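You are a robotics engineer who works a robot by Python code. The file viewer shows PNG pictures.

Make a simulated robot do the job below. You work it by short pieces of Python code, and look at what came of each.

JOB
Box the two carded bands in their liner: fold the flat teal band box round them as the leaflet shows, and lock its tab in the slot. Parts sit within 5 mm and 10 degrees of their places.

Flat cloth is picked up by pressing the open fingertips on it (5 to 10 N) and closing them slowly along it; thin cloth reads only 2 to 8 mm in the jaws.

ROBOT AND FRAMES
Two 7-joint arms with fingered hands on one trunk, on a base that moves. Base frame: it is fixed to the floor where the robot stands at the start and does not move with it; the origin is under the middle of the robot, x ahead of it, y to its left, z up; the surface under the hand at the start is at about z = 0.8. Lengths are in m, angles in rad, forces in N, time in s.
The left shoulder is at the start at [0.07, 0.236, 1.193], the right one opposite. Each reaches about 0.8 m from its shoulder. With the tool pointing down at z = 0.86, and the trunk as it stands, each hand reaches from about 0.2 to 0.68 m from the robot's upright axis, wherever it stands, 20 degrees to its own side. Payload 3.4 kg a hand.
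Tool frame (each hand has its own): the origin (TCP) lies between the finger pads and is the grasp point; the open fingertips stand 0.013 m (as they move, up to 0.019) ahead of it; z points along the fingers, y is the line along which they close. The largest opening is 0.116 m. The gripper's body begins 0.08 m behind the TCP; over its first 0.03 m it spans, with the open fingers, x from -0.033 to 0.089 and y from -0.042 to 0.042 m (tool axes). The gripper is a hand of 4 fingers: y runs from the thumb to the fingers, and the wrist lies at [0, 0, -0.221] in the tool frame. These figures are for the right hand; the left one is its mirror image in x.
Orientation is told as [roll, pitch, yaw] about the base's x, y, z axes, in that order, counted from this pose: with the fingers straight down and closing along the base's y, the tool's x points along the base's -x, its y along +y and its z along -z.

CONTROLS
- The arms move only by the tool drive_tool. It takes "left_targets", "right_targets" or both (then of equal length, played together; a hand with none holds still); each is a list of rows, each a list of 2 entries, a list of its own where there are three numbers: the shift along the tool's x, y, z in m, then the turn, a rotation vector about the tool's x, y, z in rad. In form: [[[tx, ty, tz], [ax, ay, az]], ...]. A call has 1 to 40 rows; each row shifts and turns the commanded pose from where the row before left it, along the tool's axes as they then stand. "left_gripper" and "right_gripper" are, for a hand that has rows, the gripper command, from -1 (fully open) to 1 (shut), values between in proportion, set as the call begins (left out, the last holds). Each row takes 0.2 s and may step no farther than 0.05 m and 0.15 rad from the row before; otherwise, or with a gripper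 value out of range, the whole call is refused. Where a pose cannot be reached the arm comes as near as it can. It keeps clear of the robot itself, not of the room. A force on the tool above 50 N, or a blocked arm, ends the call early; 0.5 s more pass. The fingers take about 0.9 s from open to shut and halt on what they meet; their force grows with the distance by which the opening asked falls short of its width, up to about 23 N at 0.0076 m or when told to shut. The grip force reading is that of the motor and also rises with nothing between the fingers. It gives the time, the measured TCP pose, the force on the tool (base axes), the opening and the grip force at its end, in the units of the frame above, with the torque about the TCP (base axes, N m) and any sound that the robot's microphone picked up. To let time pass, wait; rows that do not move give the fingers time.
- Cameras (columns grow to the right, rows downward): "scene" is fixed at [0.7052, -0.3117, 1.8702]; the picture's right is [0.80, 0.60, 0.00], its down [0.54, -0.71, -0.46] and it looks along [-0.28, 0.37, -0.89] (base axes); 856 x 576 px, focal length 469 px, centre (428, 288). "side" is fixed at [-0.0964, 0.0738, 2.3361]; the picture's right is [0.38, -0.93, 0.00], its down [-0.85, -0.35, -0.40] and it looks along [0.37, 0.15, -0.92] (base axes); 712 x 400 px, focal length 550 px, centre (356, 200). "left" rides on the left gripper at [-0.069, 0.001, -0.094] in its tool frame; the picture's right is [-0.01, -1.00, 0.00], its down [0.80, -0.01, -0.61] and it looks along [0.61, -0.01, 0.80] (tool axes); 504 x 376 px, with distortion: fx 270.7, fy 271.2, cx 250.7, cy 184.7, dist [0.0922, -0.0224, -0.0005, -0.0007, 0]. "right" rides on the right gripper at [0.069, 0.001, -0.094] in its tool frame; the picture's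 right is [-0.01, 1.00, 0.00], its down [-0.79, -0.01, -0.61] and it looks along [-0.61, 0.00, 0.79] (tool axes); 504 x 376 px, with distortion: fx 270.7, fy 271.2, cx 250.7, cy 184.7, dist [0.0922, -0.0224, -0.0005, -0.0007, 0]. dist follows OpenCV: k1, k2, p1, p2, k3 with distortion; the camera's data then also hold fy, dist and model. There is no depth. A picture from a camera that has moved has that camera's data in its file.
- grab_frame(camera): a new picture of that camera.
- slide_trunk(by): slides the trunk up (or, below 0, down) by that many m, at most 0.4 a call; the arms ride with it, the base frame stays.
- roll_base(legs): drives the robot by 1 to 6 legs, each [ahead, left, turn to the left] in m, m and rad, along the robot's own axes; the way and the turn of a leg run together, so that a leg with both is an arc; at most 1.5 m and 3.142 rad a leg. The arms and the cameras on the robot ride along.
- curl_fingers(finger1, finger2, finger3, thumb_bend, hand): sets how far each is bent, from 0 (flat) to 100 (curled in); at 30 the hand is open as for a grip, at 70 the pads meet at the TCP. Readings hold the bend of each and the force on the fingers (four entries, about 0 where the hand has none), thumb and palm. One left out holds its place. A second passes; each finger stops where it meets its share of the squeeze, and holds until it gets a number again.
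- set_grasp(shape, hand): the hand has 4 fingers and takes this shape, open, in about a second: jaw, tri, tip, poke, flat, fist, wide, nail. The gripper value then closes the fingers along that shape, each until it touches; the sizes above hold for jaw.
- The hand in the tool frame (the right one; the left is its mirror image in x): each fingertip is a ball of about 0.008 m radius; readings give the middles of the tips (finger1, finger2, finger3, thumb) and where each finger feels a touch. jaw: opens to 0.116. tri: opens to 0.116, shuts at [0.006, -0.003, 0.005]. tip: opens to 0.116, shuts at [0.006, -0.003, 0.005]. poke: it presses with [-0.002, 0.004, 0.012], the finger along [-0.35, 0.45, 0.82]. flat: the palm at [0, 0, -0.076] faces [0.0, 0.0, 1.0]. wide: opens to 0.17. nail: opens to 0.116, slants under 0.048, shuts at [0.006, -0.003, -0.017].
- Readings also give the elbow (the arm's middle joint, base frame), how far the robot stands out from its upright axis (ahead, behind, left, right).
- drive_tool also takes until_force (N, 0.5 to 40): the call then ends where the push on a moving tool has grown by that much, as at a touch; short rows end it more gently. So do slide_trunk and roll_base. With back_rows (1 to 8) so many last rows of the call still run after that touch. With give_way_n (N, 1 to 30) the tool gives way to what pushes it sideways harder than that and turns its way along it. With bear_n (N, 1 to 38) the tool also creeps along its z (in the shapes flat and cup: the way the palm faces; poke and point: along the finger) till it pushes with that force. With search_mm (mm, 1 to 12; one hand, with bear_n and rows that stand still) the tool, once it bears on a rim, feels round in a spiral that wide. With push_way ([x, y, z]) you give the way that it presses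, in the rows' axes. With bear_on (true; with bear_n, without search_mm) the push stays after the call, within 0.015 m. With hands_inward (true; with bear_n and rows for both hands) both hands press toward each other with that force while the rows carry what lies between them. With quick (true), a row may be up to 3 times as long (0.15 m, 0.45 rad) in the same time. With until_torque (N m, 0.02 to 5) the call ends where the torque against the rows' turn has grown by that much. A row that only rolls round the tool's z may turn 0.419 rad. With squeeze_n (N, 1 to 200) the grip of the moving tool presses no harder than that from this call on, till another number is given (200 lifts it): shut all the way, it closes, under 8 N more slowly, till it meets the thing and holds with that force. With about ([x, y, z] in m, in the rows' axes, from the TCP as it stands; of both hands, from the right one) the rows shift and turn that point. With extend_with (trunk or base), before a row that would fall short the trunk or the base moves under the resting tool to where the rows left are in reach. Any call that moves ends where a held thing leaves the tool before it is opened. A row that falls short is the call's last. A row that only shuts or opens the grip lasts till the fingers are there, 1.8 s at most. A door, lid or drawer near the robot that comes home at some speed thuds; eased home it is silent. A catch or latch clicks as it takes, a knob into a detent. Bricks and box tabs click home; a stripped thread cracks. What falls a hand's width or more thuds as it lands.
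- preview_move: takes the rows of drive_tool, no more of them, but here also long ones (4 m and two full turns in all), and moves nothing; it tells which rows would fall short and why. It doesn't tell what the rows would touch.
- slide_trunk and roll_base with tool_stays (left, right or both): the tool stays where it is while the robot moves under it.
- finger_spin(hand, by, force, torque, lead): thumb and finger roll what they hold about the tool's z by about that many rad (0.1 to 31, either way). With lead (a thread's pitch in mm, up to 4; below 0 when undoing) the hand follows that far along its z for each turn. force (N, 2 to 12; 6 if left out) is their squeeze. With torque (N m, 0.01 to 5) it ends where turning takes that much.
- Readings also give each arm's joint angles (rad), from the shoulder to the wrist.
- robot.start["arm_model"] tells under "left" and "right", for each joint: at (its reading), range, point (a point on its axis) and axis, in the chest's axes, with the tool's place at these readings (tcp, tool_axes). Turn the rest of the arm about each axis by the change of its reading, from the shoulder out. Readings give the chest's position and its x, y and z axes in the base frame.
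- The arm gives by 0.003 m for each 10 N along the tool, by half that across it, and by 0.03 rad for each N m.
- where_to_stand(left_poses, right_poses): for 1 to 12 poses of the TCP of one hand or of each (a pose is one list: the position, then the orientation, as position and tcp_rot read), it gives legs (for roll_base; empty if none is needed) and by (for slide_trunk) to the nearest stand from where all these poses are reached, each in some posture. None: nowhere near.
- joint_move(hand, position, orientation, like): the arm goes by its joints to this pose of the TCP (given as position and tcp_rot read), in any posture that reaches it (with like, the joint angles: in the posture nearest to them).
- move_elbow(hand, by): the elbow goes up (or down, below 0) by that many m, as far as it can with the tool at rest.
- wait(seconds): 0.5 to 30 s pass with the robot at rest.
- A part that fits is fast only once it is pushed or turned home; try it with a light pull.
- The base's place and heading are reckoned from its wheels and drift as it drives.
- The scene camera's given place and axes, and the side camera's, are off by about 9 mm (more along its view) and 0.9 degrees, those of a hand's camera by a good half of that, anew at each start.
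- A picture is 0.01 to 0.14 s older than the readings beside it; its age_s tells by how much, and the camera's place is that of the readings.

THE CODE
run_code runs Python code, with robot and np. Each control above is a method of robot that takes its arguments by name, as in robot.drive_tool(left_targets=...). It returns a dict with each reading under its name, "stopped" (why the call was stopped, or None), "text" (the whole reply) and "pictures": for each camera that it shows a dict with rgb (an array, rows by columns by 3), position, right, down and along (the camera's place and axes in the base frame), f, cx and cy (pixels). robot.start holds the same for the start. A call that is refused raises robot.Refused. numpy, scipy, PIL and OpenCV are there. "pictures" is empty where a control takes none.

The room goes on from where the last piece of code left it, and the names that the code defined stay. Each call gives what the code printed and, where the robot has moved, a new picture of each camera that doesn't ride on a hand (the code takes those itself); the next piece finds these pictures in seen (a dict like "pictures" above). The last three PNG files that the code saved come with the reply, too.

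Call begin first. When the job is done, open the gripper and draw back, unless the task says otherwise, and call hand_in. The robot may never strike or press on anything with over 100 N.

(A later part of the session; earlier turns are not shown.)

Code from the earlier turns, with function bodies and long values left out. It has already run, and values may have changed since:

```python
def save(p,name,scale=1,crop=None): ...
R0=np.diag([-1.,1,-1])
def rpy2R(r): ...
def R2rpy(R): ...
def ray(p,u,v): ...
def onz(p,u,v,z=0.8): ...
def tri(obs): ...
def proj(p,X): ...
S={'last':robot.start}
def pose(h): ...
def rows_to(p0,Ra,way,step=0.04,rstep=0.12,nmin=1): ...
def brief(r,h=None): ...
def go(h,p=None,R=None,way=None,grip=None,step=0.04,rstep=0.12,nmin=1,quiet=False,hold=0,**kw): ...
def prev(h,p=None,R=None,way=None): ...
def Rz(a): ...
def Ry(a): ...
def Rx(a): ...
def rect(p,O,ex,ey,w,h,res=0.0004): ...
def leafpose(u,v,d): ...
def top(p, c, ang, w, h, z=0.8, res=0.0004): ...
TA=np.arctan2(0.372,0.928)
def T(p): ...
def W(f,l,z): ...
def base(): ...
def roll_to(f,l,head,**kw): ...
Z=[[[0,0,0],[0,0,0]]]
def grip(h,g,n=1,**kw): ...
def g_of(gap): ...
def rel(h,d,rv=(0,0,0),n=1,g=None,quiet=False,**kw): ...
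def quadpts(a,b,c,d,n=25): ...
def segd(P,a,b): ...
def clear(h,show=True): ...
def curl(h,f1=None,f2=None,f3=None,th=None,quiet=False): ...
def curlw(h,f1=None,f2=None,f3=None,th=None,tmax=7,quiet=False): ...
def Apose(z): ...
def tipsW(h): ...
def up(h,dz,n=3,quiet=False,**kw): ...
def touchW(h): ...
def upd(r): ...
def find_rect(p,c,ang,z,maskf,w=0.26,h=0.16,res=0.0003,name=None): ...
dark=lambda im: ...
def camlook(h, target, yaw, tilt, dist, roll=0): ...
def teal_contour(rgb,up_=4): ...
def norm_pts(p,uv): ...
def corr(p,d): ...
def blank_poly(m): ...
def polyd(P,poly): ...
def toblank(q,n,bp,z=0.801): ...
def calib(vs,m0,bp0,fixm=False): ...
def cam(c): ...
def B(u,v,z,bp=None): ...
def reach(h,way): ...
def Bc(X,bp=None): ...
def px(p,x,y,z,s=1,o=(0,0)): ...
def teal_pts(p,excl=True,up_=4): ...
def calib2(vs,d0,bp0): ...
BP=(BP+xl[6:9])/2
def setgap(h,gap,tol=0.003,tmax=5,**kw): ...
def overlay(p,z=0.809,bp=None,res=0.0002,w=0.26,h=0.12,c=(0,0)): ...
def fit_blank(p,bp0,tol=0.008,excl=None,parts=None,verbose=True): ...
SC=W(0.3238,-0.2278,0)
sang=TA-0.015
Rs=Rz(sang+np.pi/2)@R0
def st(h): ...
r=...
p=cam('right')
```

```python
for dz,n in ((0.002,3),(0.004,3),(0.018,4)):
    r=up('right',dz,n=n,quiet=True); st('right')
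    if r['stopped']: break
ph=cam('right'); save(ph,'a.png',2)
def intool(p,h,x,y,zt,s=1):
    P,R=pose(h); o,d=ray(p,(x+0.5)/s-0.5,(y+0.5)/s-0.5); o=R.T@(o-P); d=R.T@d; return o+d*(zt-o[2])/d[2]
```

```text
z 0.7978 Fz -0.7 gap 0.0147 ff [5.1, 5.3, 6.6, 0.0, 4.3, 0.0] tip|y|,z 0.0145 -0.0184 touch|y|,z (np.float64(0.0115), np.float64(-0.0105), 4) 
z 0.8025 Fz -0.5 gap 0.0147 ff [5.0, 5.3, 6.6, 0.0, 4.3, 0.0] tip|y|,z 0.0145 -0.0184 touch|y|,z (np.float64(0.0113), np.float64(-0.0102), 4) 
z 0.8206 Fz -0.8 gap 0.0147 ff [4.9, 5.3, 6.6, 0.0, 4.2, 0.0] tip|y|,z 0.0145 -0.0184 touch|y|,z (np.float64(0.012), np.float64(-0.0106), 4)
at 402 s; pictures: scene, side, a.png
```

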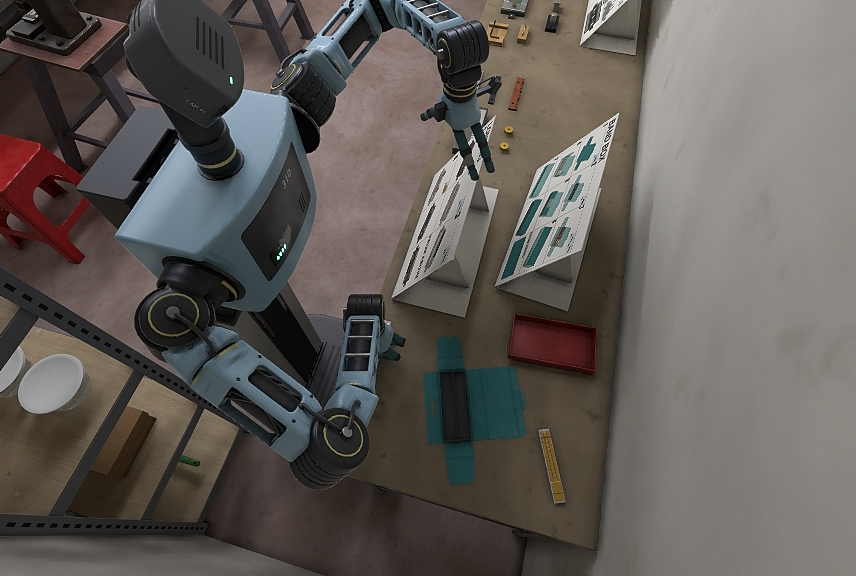

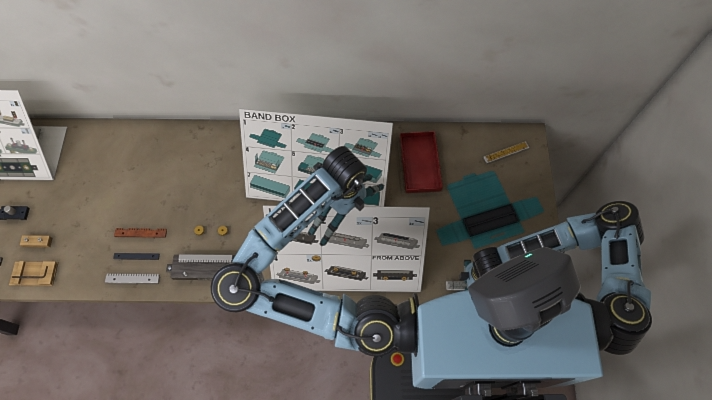

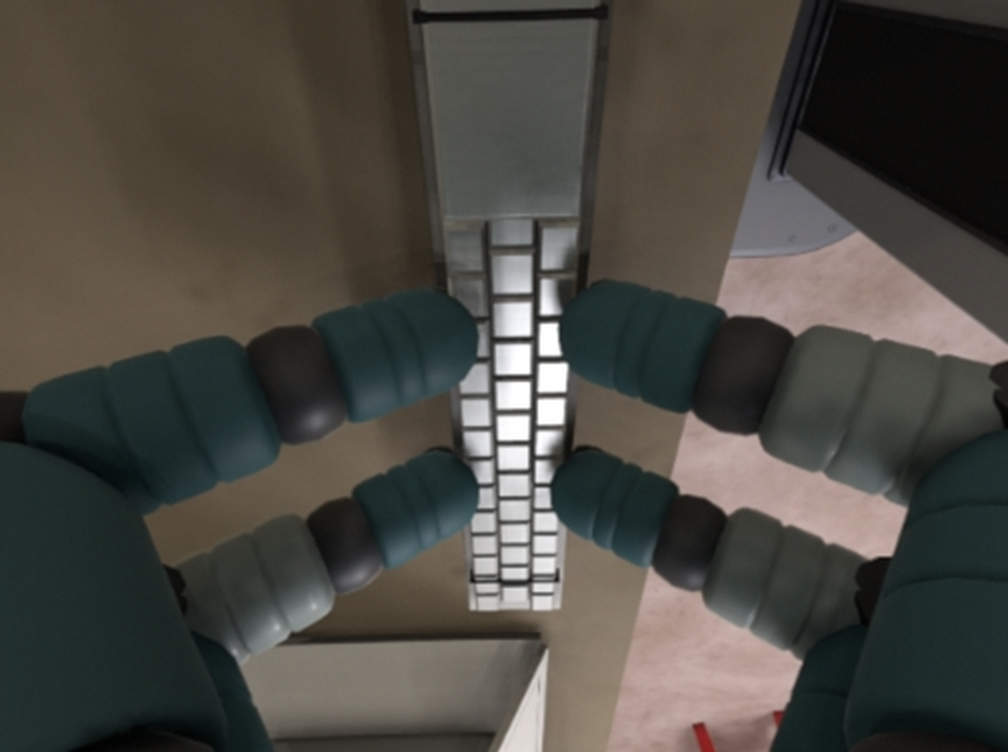

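```python
cs=[intool(ph,'right',x,y,-0.009,2) for x,y in [(470,610),(561,610),(408,0),(612,0)]]; print(np.array(cs))
LP=np.array([*B(-0.001,0,0)[:2],BP[2]-0.021])
Rp=Rz(LP[2]+np.pi/2)@R0
r=go('right',way=[(W(0.40,-0.26,0.825),Rp),(B(0,0.0147,0.822,LP),Rp),(B(0,0.0147,0.810,LP),Rp)],step=0.02,rstep=0.08,hold=1); st('right')
p=cam('right'); save(p,'a.png',2.5)
save(overlay(p,0.809,LP,res=0.00014,w=0.2,h=0.09),'b.png')
```

```text
[[-0.0748 -0.0099 -0.009 ]
 [-0.0752  0.0142 -0.009 ]
 [ 0.0587 -0.0106 -0.009 ]
 [ 0.0585  0.0126 -0.009 ]]
R t 403.1 p [0.4461, -0.0933, 0.8239] rpy [-0.002, 0.004, 2.175] F [0.1, -0.2, -0.3] gap 0.0052 gf 8.0 ff [0.0, 0.1, 0.1, 0.0, 0.0, 0.0]
  STOPPED: stopped in row 6 (right hand): the held thing left the tool; the commanded pose is now the measured one
z 0.8239 Fz -0.3 gap 0.0052 ff [0.0, 0.1, 0.1, 0.0, 0.0, 0.0] tip|y|,z 0.0072 -0.0207 touch|y|,z None stopped in row 6 (right hand): the held thing left the tool; the commanded pose is now the measured one
at 403 s; pictures: scene, side, a.png, b.png
```

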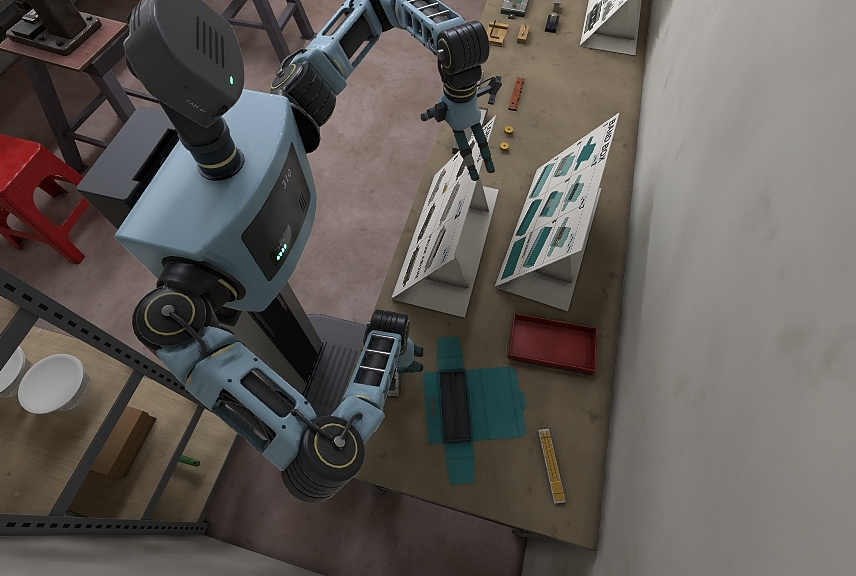

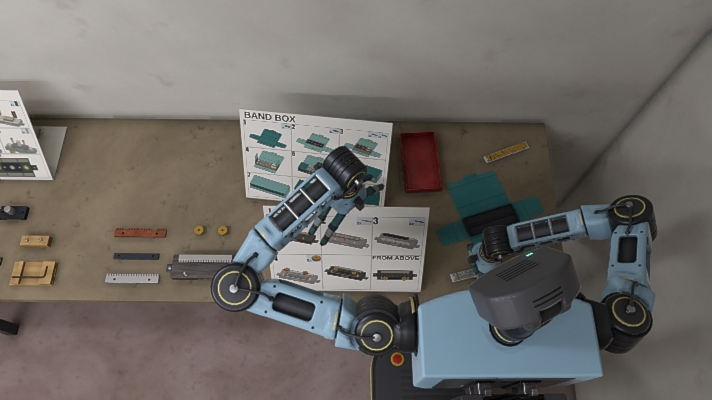

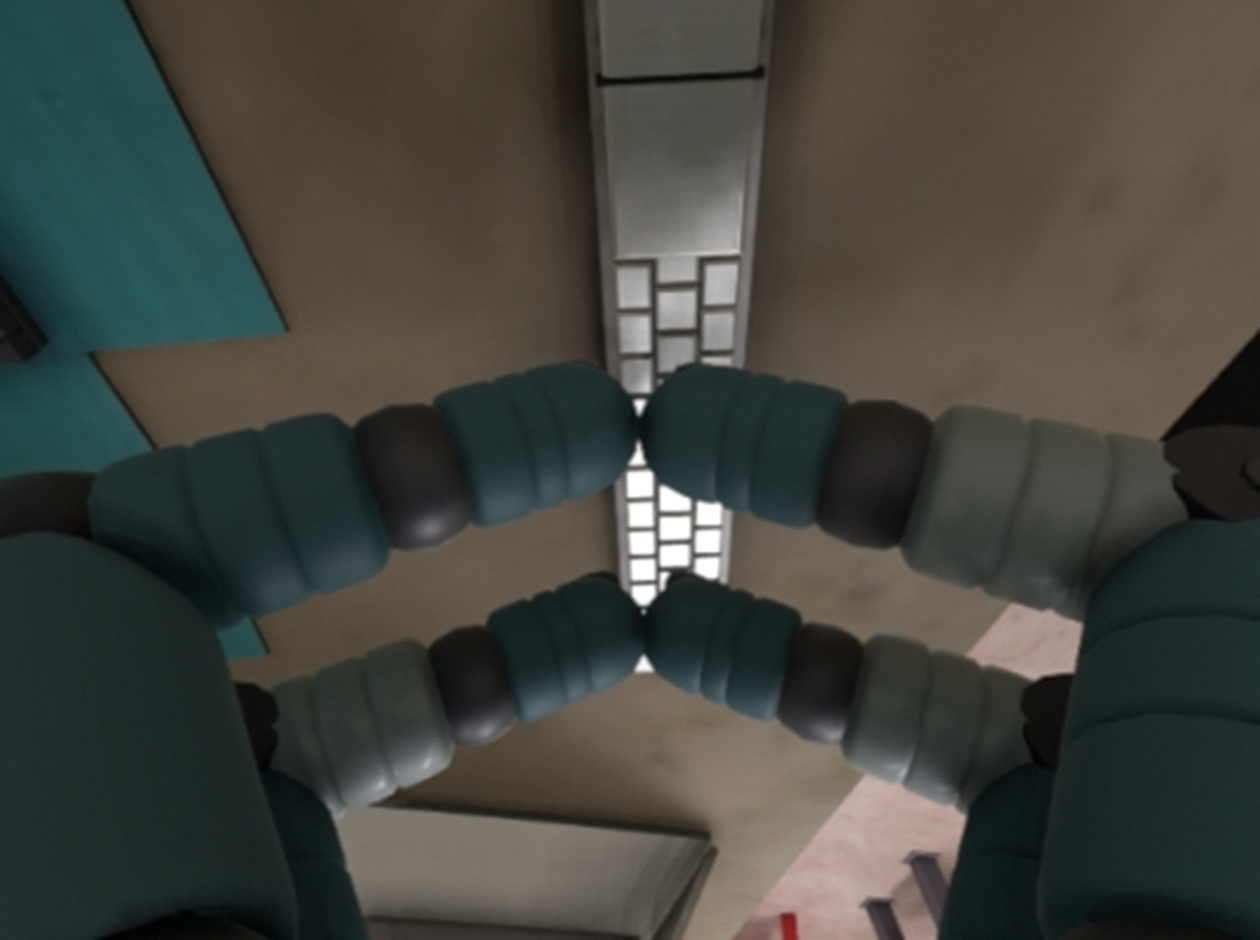

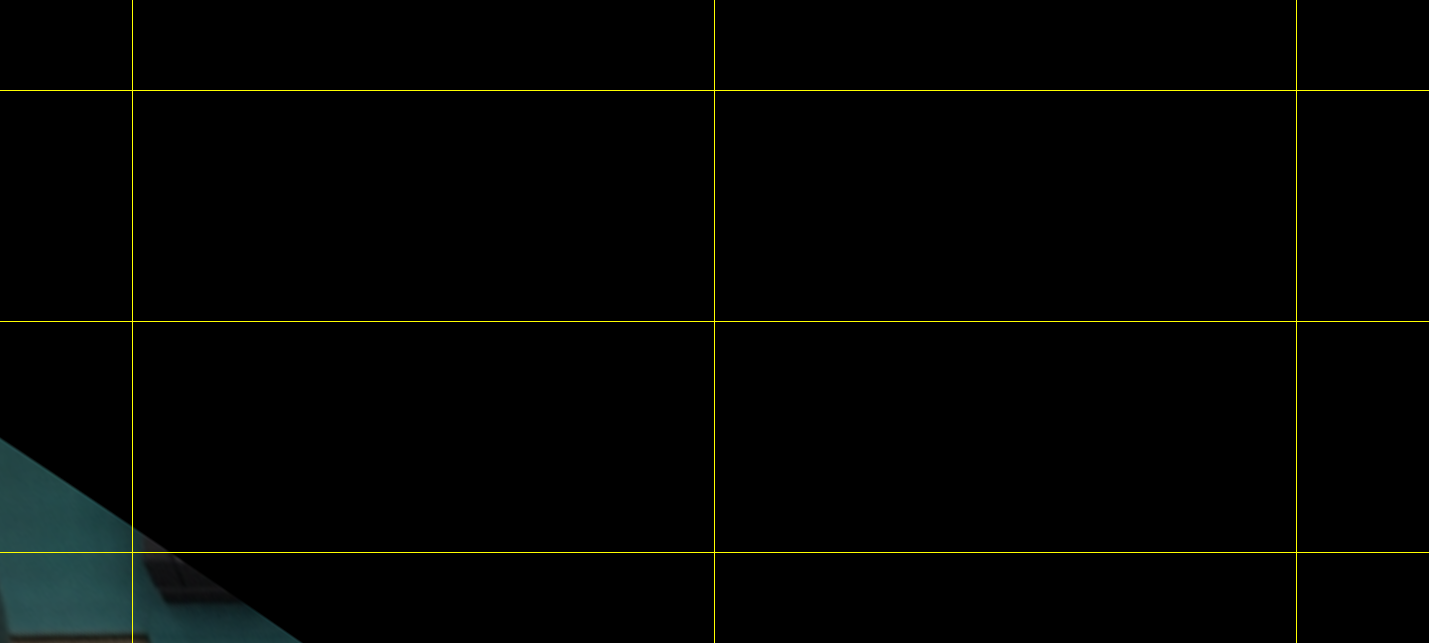

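```python
r=setgap('right',0.036)
p0,Ra=pose('right')
go('right',p0+Ra@np.array([0.035,0,-0.03]),quiet=True,hold=1)
p=cam('right'); bright=lambda im:(im.min(2)>95)&(im[...,0].astype(int)-im[...,2]<22)
save(top(p,p0,R2rpy(Ra)[2]-np.pi/2,0.22,0.08,z=0.806,res=0.00016),'a.png'); print(p0,R2rpy(Ra))
```

```text
[ 0.4441 -0.0921  0.824 ] [-0.001  0.004  2.172]
at 405 s; pictures: scene, side, a.png
```

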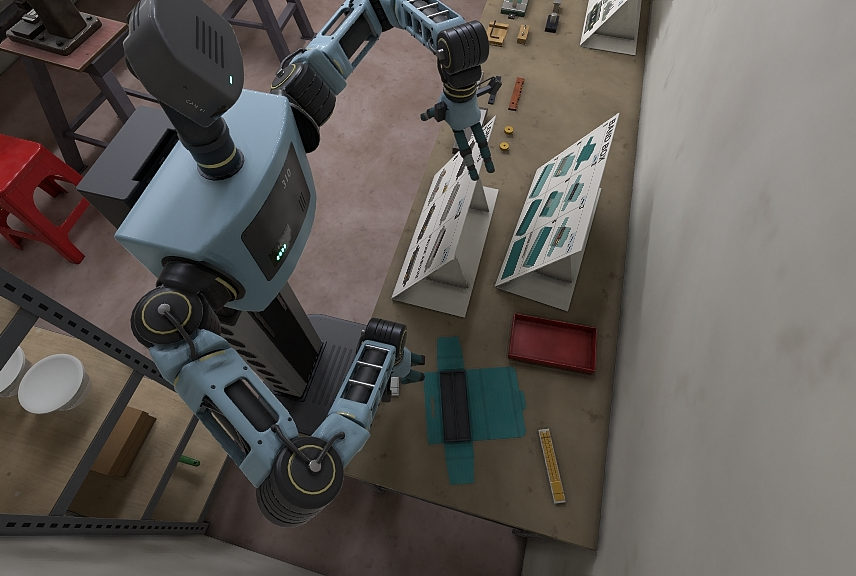

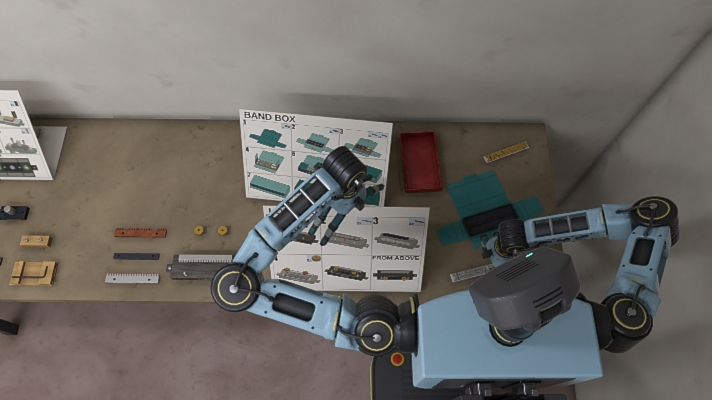

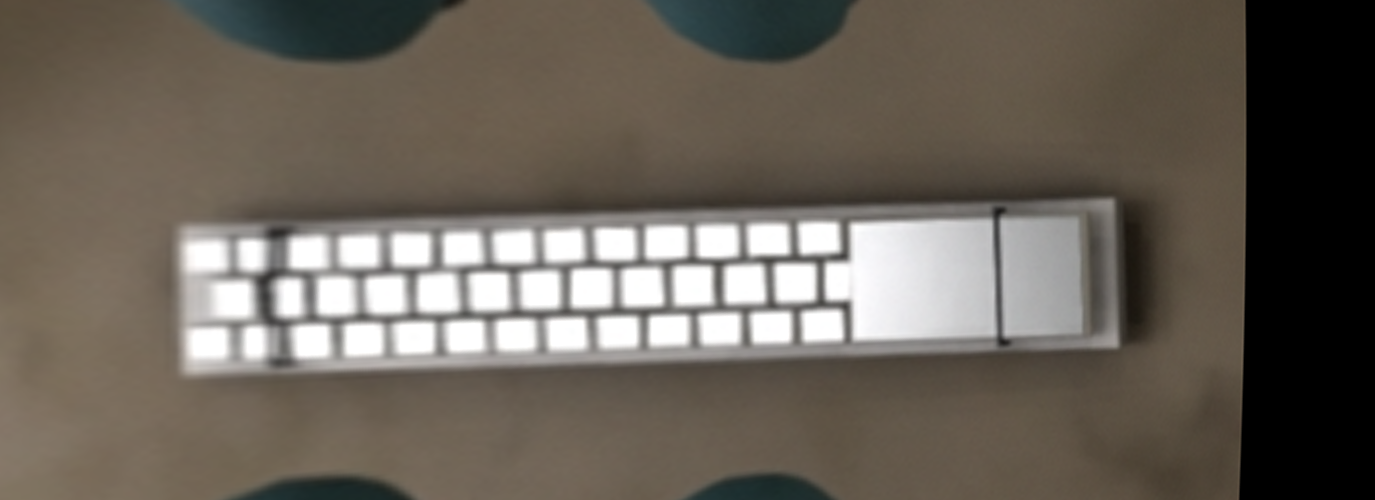

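```python
sang=R2rpy(Ra)[2]-np.pi/2
def fl_(a): return np.array([np.cos(a),np.sin(a),0]),np.array([-np.sin(a),np.cos(a),0])
f_,l_=fl_(sang); SC=np.array([p0[0],p0[1],0])+l_*0.0061-f_*0.0059; sang+=0.029
Rs=Rz(sang+np.pi/2)@R0
go('right',way=[(SC+[0,0,0.815],Rs),(SC+[0,0,0.7935],Rs)],step=0.012,hold=1,quiet=True); st('right')
r=grip('right',1,n=5,squeeze_n=20); st('right'); print(r.get('right_touch'))
for i in range(3):
    r=upd(robot.drive_tool(right_targets=[[[0,0,-0.0006],[0,0,0]]]+Z*4)); st('right'); print(r.get('right_touch'))
    if r['stopped'] or r['right_contact_force'][2]<0.6: break
```

```text
z 0.7925 Fz 0.3 gap 0.0352 ff [0.1, 0.0, 0.0, 0.1, 0.0, 0.0] tip|y|,z 0.0252 -0.0172 touch|y|,z None 
z 0.7938 Fz 3.7 gap 0.0163 ff [3.5, 2.8, 2.4, 0.0, 3.2, 0.1] tip|y|,z 0.015 -0.019 touch|y|,z (np.float64(0.0107), np.float64(-0.0138), 4) 
[[0.0175, 0.0116, -0.0139], [-0.0186, 0.0109, -0.0145], [-0.0179, -0.0095, -0.0138], [0.0193, -0.011, -0.013]]
z 0.7941 Fz 1.4 gap 0.016 ff [3.1, 2.4, 2.3, 0.0, 2.9, 0.0] tip|y|,z 0.015 -0.019 touch|y|,z (np.float64(0.0107), np.float64(-0.0134), 4) 
[[0.0174, 0.011, -0.0132], [-0.0185, 0.0115, -0.014], [-0.0173, -0.0096, -0.0138], [0.02, -0.0108, -0.0127]]
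z 0.7942 Fz 2.7 gap 0.016 ff [3.3, 2.4, 2.8, 0.0, 2.8, 0.1] tip|y|,z 0.0151 -0.0185 touch|y|,z (np.float64(0.0109), np.float64(-0.0134), 4) 
[[0.0165, 0.0112, -0.0127], [-0.0187, 0.0117, -0.0136], [-0.017, -0.0092, -0.0143], [0.0204, -0.0114, -0.0128]]
z 0.7951 Fz 0.5 gap 0.0153 ff [9.1, 7.9, 8.1, 0.0, 8.9, 0.1] tip|y|,z 0.015 -0.0182 touch|y|,z (np.float64(0.0118), np.float64(-0.0104), 4) 
[[0.0179, 0.0116, -0.0101], [-0.0201, 0.0127, -0.0106], [-0.0179, -0.0106, -0.0108], [0.021, -0.0123, -0.0101]]
at 413 s; pictures: scene, side
```

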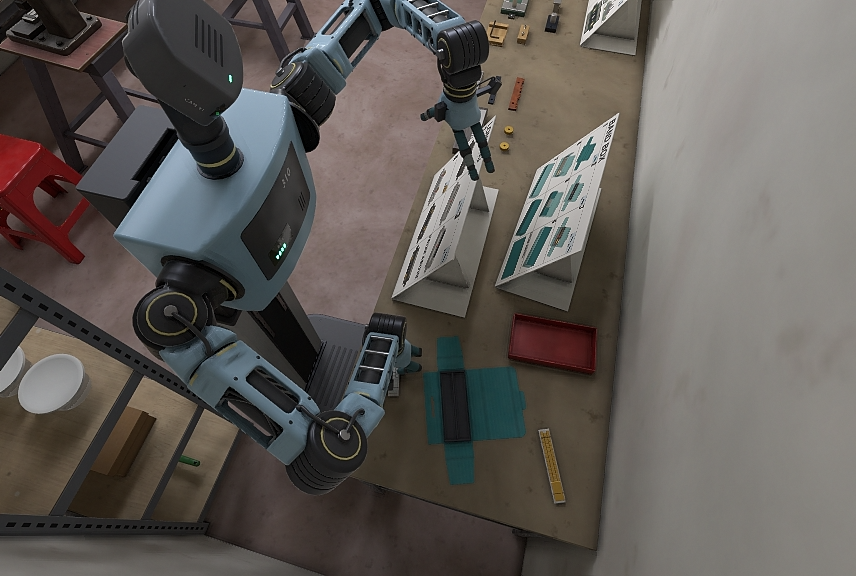

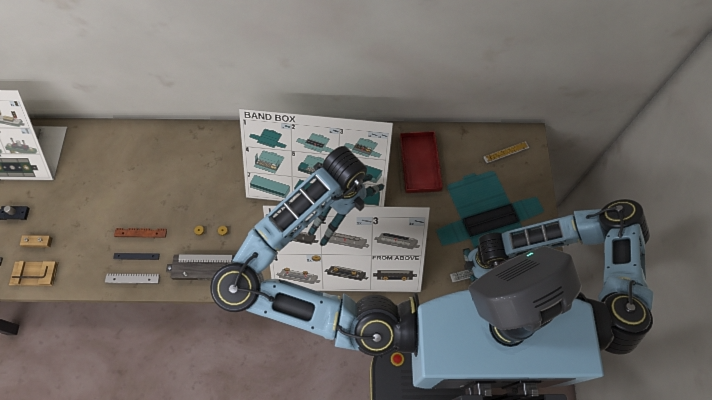

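```python
r=up('right',0.005,n=5,quiet=True); st('right')
ph=cam('right')
if not r['stopped']:
    r=go('right',B(0,-0.052,0.8015,LP),Rp,step=0.006,rstep=0.02,quiet=True); st('right')
if not r['stopped']:
    r=go('right',way=[(B(0,-0.05,0.8085,LP),Rp),(B(0,0.0147,0.8085,LP),Rp)],step=0.005,hold=1,quiet=True); st('right')
p=cam('right'); save(p,'a.png',2.5)
save(overlay(p,0.809,LP,res=0.00014,w=0.2,h=0.09),'b.png')
```

```text
z 0.7986 Fz -0.4 gap 0.0154 ff [15.5, 13.5, 14.7, 0.1, 14.4, 0.0] tip|y|,z 0.015 -0.018 touch|y|,z (np.float64(0.0116), np.float64(-0.01), 4) 
z 0.8007 Fz -0.4 gap 0.0154 ff [15.9, 13.8, 14.9, 0.1, 14.7, 0.0] tip|y|,z 0.015 -0.018 touch|y|,z (np.float64(0.0118), np.float64(-0.0099), 4) 
z 0.8109 Fz -0.2 gap 0.0154 ff [15.1, 13.7, 15.3, 0.0, 13.4, 0.1] tip|y|,z 0.015 -0.018 touch|y|,z (np.float64(0.0119), np.float64(-0.0101), 4)
at 424 s; pictures: scene, side, a.png, b.png
```

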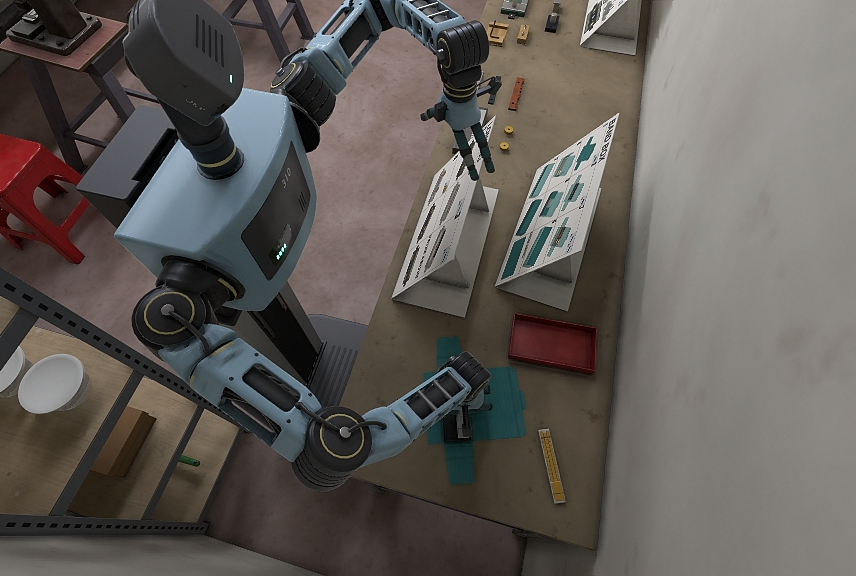

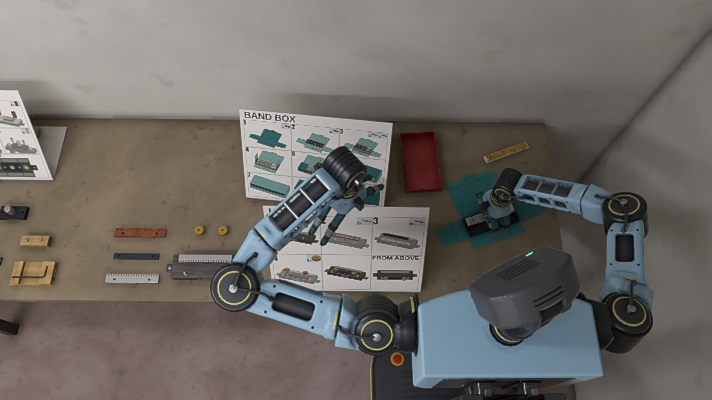

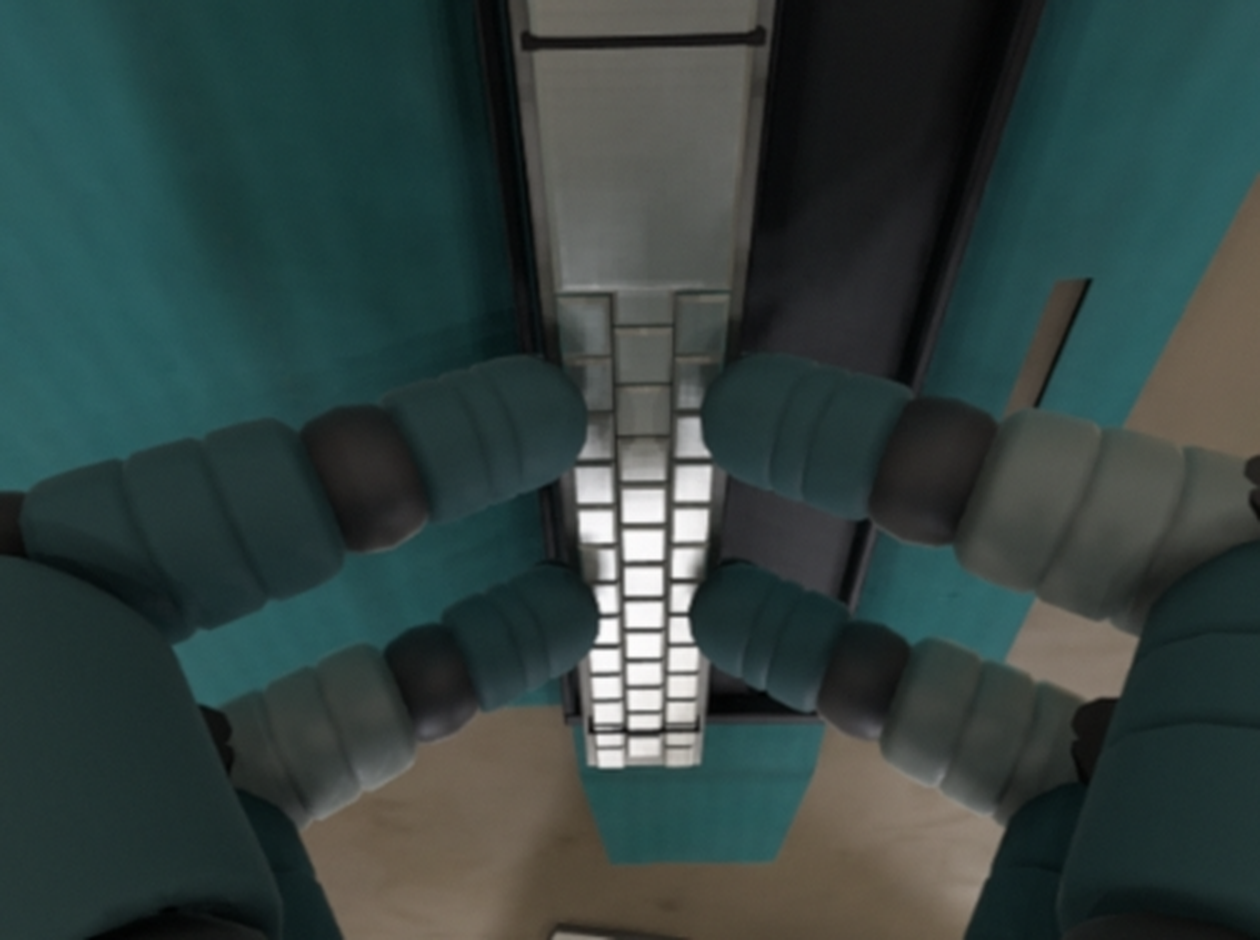

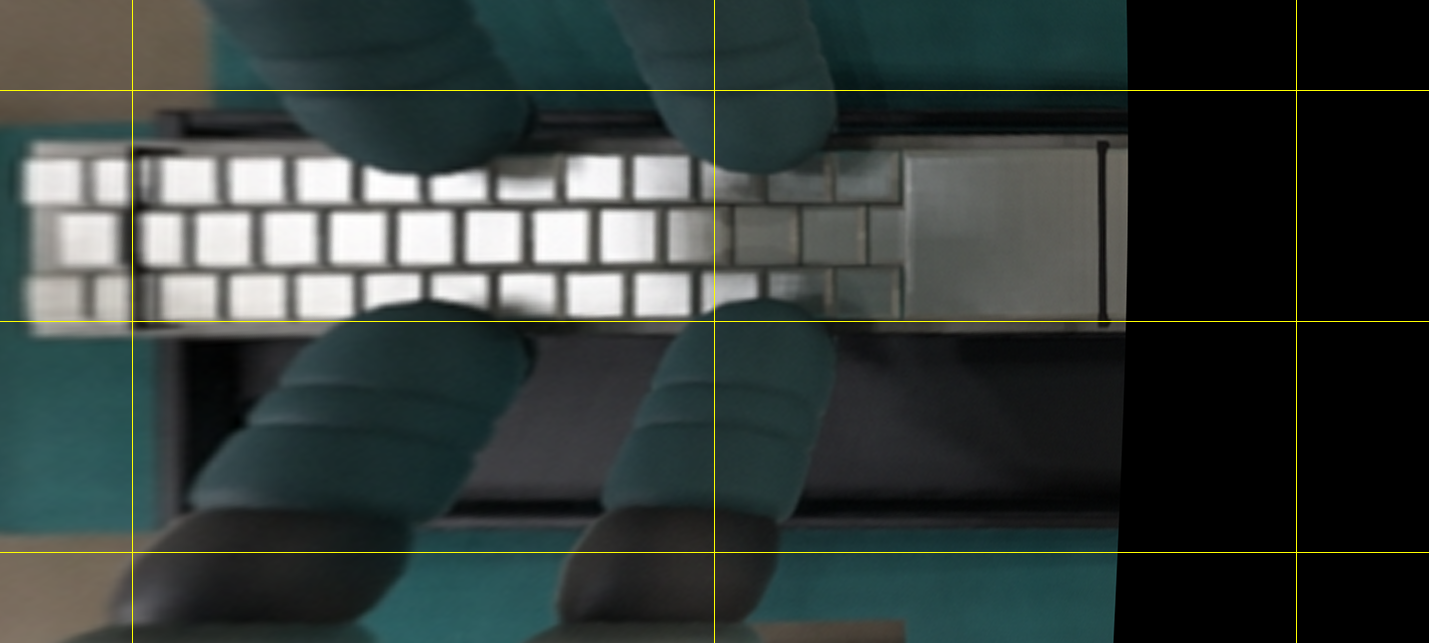

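```python
zc=pose('right')[0][2]+0.0109
cs=np.array([Bc(onz(p,(x+0.5)/2.5-0.5,(y+0.5)/2.5-0.5,zc),LP) for x,y in [(586,766),(702,765),(508,0),(777,0)]]); print(cs)
vfar=cs[:2,1].mean(); vnear=cs[2:,1].mean(); uend=cs[:2,0].mean(); slope=(vfar-vnear)/(cs[:2,0].mean()-cs[2:,0].mean())
vc=vfar-slope*0.075; print('uend',uend,'vc',vc,'slope',slope)
```

```text
[[ 0.0721  0.0239  0.8218]
 [ 0.0721 -0.0001  0.8218]
 [-0.0588  0.0244  0.8218]
 [-0.0586  0.0008  0.8218]]
uend 0.07210172707891108 vc 0.012298452056876491 slope -0.00528499806023754
at 424 s; pictures: none, as the robot has not moved
```

```python
def shiftB(h,du,dv,dz,dyaw=0,bp=None,n=2,**kw):
    p,R=pose(h); d=B(du,dv,dz,bp)-B(0,0,0,bp); return rel(h,R.T@d,R.T@np.array([0,0,dyaw]),n=n,quiet=True,**kw)
shiftB('right',0.0012,0.0026,-0.005,-0.005,LP,n=4); st('right')
p=cam('right'); zc=pose('right')[0][2]+0.0109
save(np.vstack([overlay(p,0.809,LP,res=0.00014,w=0.2,h=0.08),overlay(p,zc,LP,res=0.00014,w=0.2,h=0.08)]),'b.png')
cs=np.array([Bc(onz(p,(x+0.5)/2.5-0.5,(y+0.5)/2.5-0.5,zc),LP) for x,y in [(586,766),(702,765),(508,0),(777,0)]]); print(cs)
```

```text
z 0.8067 Fz -1.1 gap 0.0154 ff [15.1, 13.7, 15.3, 0.0, 13.4, 0.0] tip|y|,z 0.015 -0.018 touch|y|,z (np.float64(0.0119), np.float64(-0.0099), 4) 
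[[ 0.0719  0.0261  0.8176]
 [ 0.0722  0.0023  0.8176]
 [-0.0578  0.0258  0.8176]
 [-0.0574  0.0023  0.8176]]
at 425 s; pictures: scene, side, b.png
```

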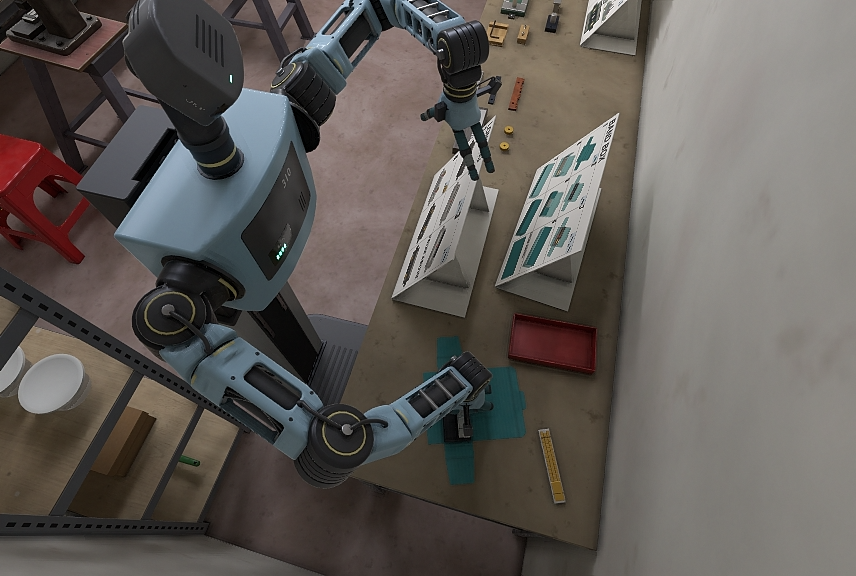

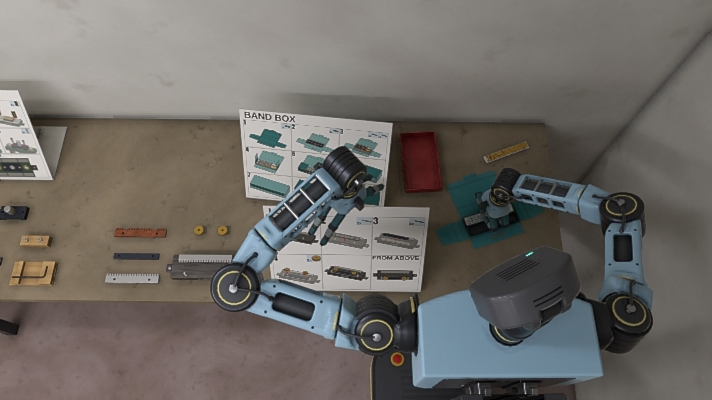

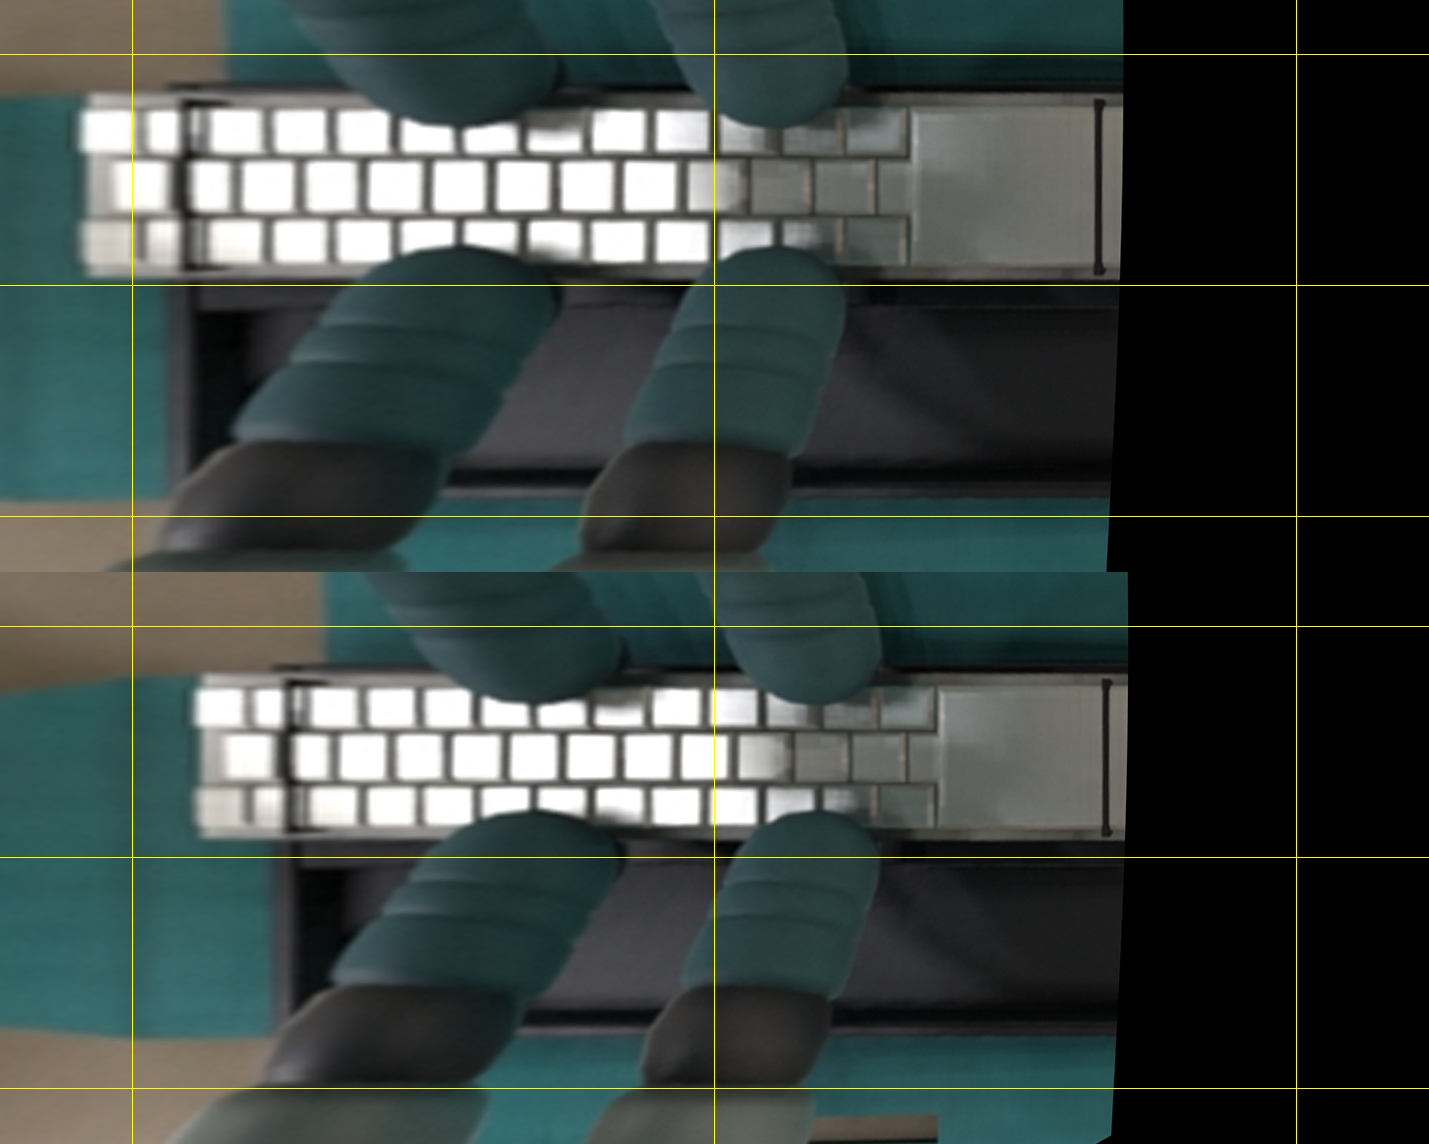

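```python
r=up('right',-0.010,n=10,until_force=2.5); st('right')
p=cam('right'); save(p,'a.png',2.5)
```

```text
R t 426.3 p [0.6192, -0.0749, 0.8031] rpy [0.002, -0.004, 2.253] F [-0.4, 0.8, 0.4] gap 0.0154 gf 19.8 ff [14.9, 14.9, 16.2, 0.0, 13.6, 0.0]
  STOPPED: stopped in row 6 (right hand): the force on the tool changed by as much as was asked; the commanded pose now lies on the row's line, as far along as the tool got
z 0.8031 Fz 0.4 gap 0.0154 ff [14.9, 14.9, 16.2, 0.0, 13.6, 0.0] tip|y|,z 0.015 -0.018 touch|y|,z (np.float64(0.0119), np.float64(-0.0101), 4) stopped in row 6 (right hand): the force on the tool changed by as much as was asked; the commanded pose now lies on the row's line, as far along as the tool got
at 426 s; pictures: scene, side, a.png
```

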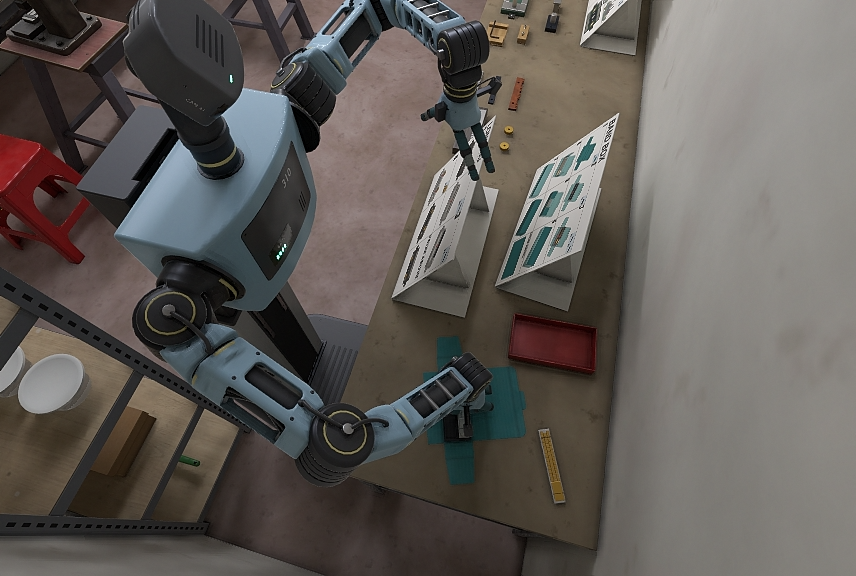

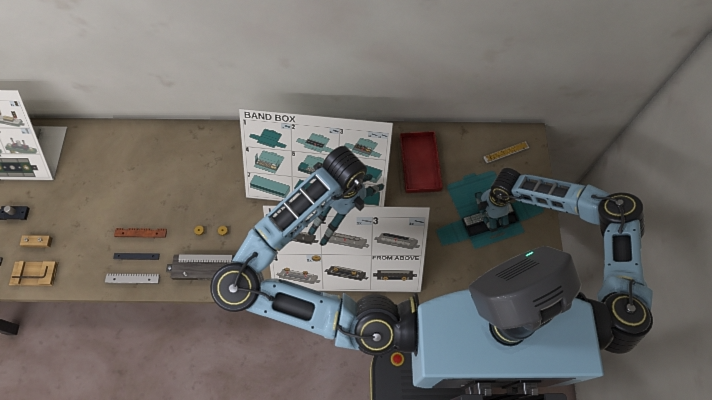

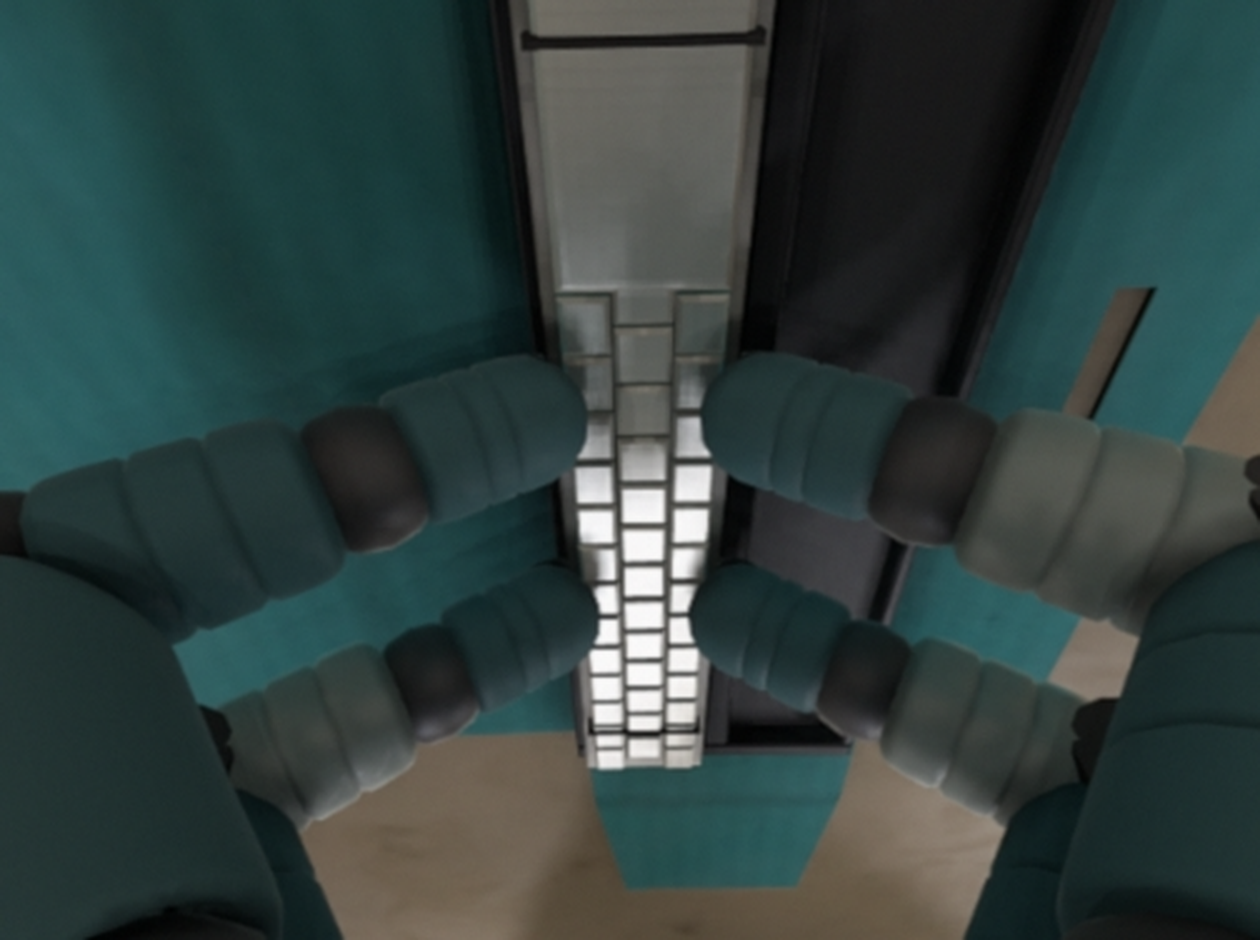

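```python
up('right',0.0015,n=2,quiet=True)
shiftB('right',-0.0012,0,0,0,LP)
r=up('right',-0.008,n=8,until_force=2.5); st('right')
p=cam('right'); zc=pose('right')[0][2]+0.0109
save(np.vstack([overlay(p,0.809,LP,res=0.00014,w=0.2,h=0.08),overlay(p,zc,LP,res=0.00014,w=0.2,h=0.08)]),'b.png')
```

```text
R t 429.9 p [0.62, -0.0758, 0.7994] rpy [0.002, -0.004, 2.253] F [-0.3, 0.1, -0.4] gap 0.0154 gf 20.3 ff [15.8, 14.9, 17.0, 0.0, 13.5, 0.1]
  STOPPED: stopped in row 8 (right hand): the force on the tool changed by as much as was asked; the commanded pose now lies on the row's line, as far along as the tool got
z 0.7994 Fz -0.4 gap 0.0154 ff [15.8, 14.9, 17.0, 0.0, 13.5, 0.1] tip|y|,z 0.015 -0.018 touch|y|,z (np.float64(0.012), np.float64(-0.0101), 4) stopped in row 8 (right hand): the force on the tool changed by as much as was asked; the commanded pose now lies on the row's line, as far along as the tool got
at 430 s; pictures: scene, side, b.png
```

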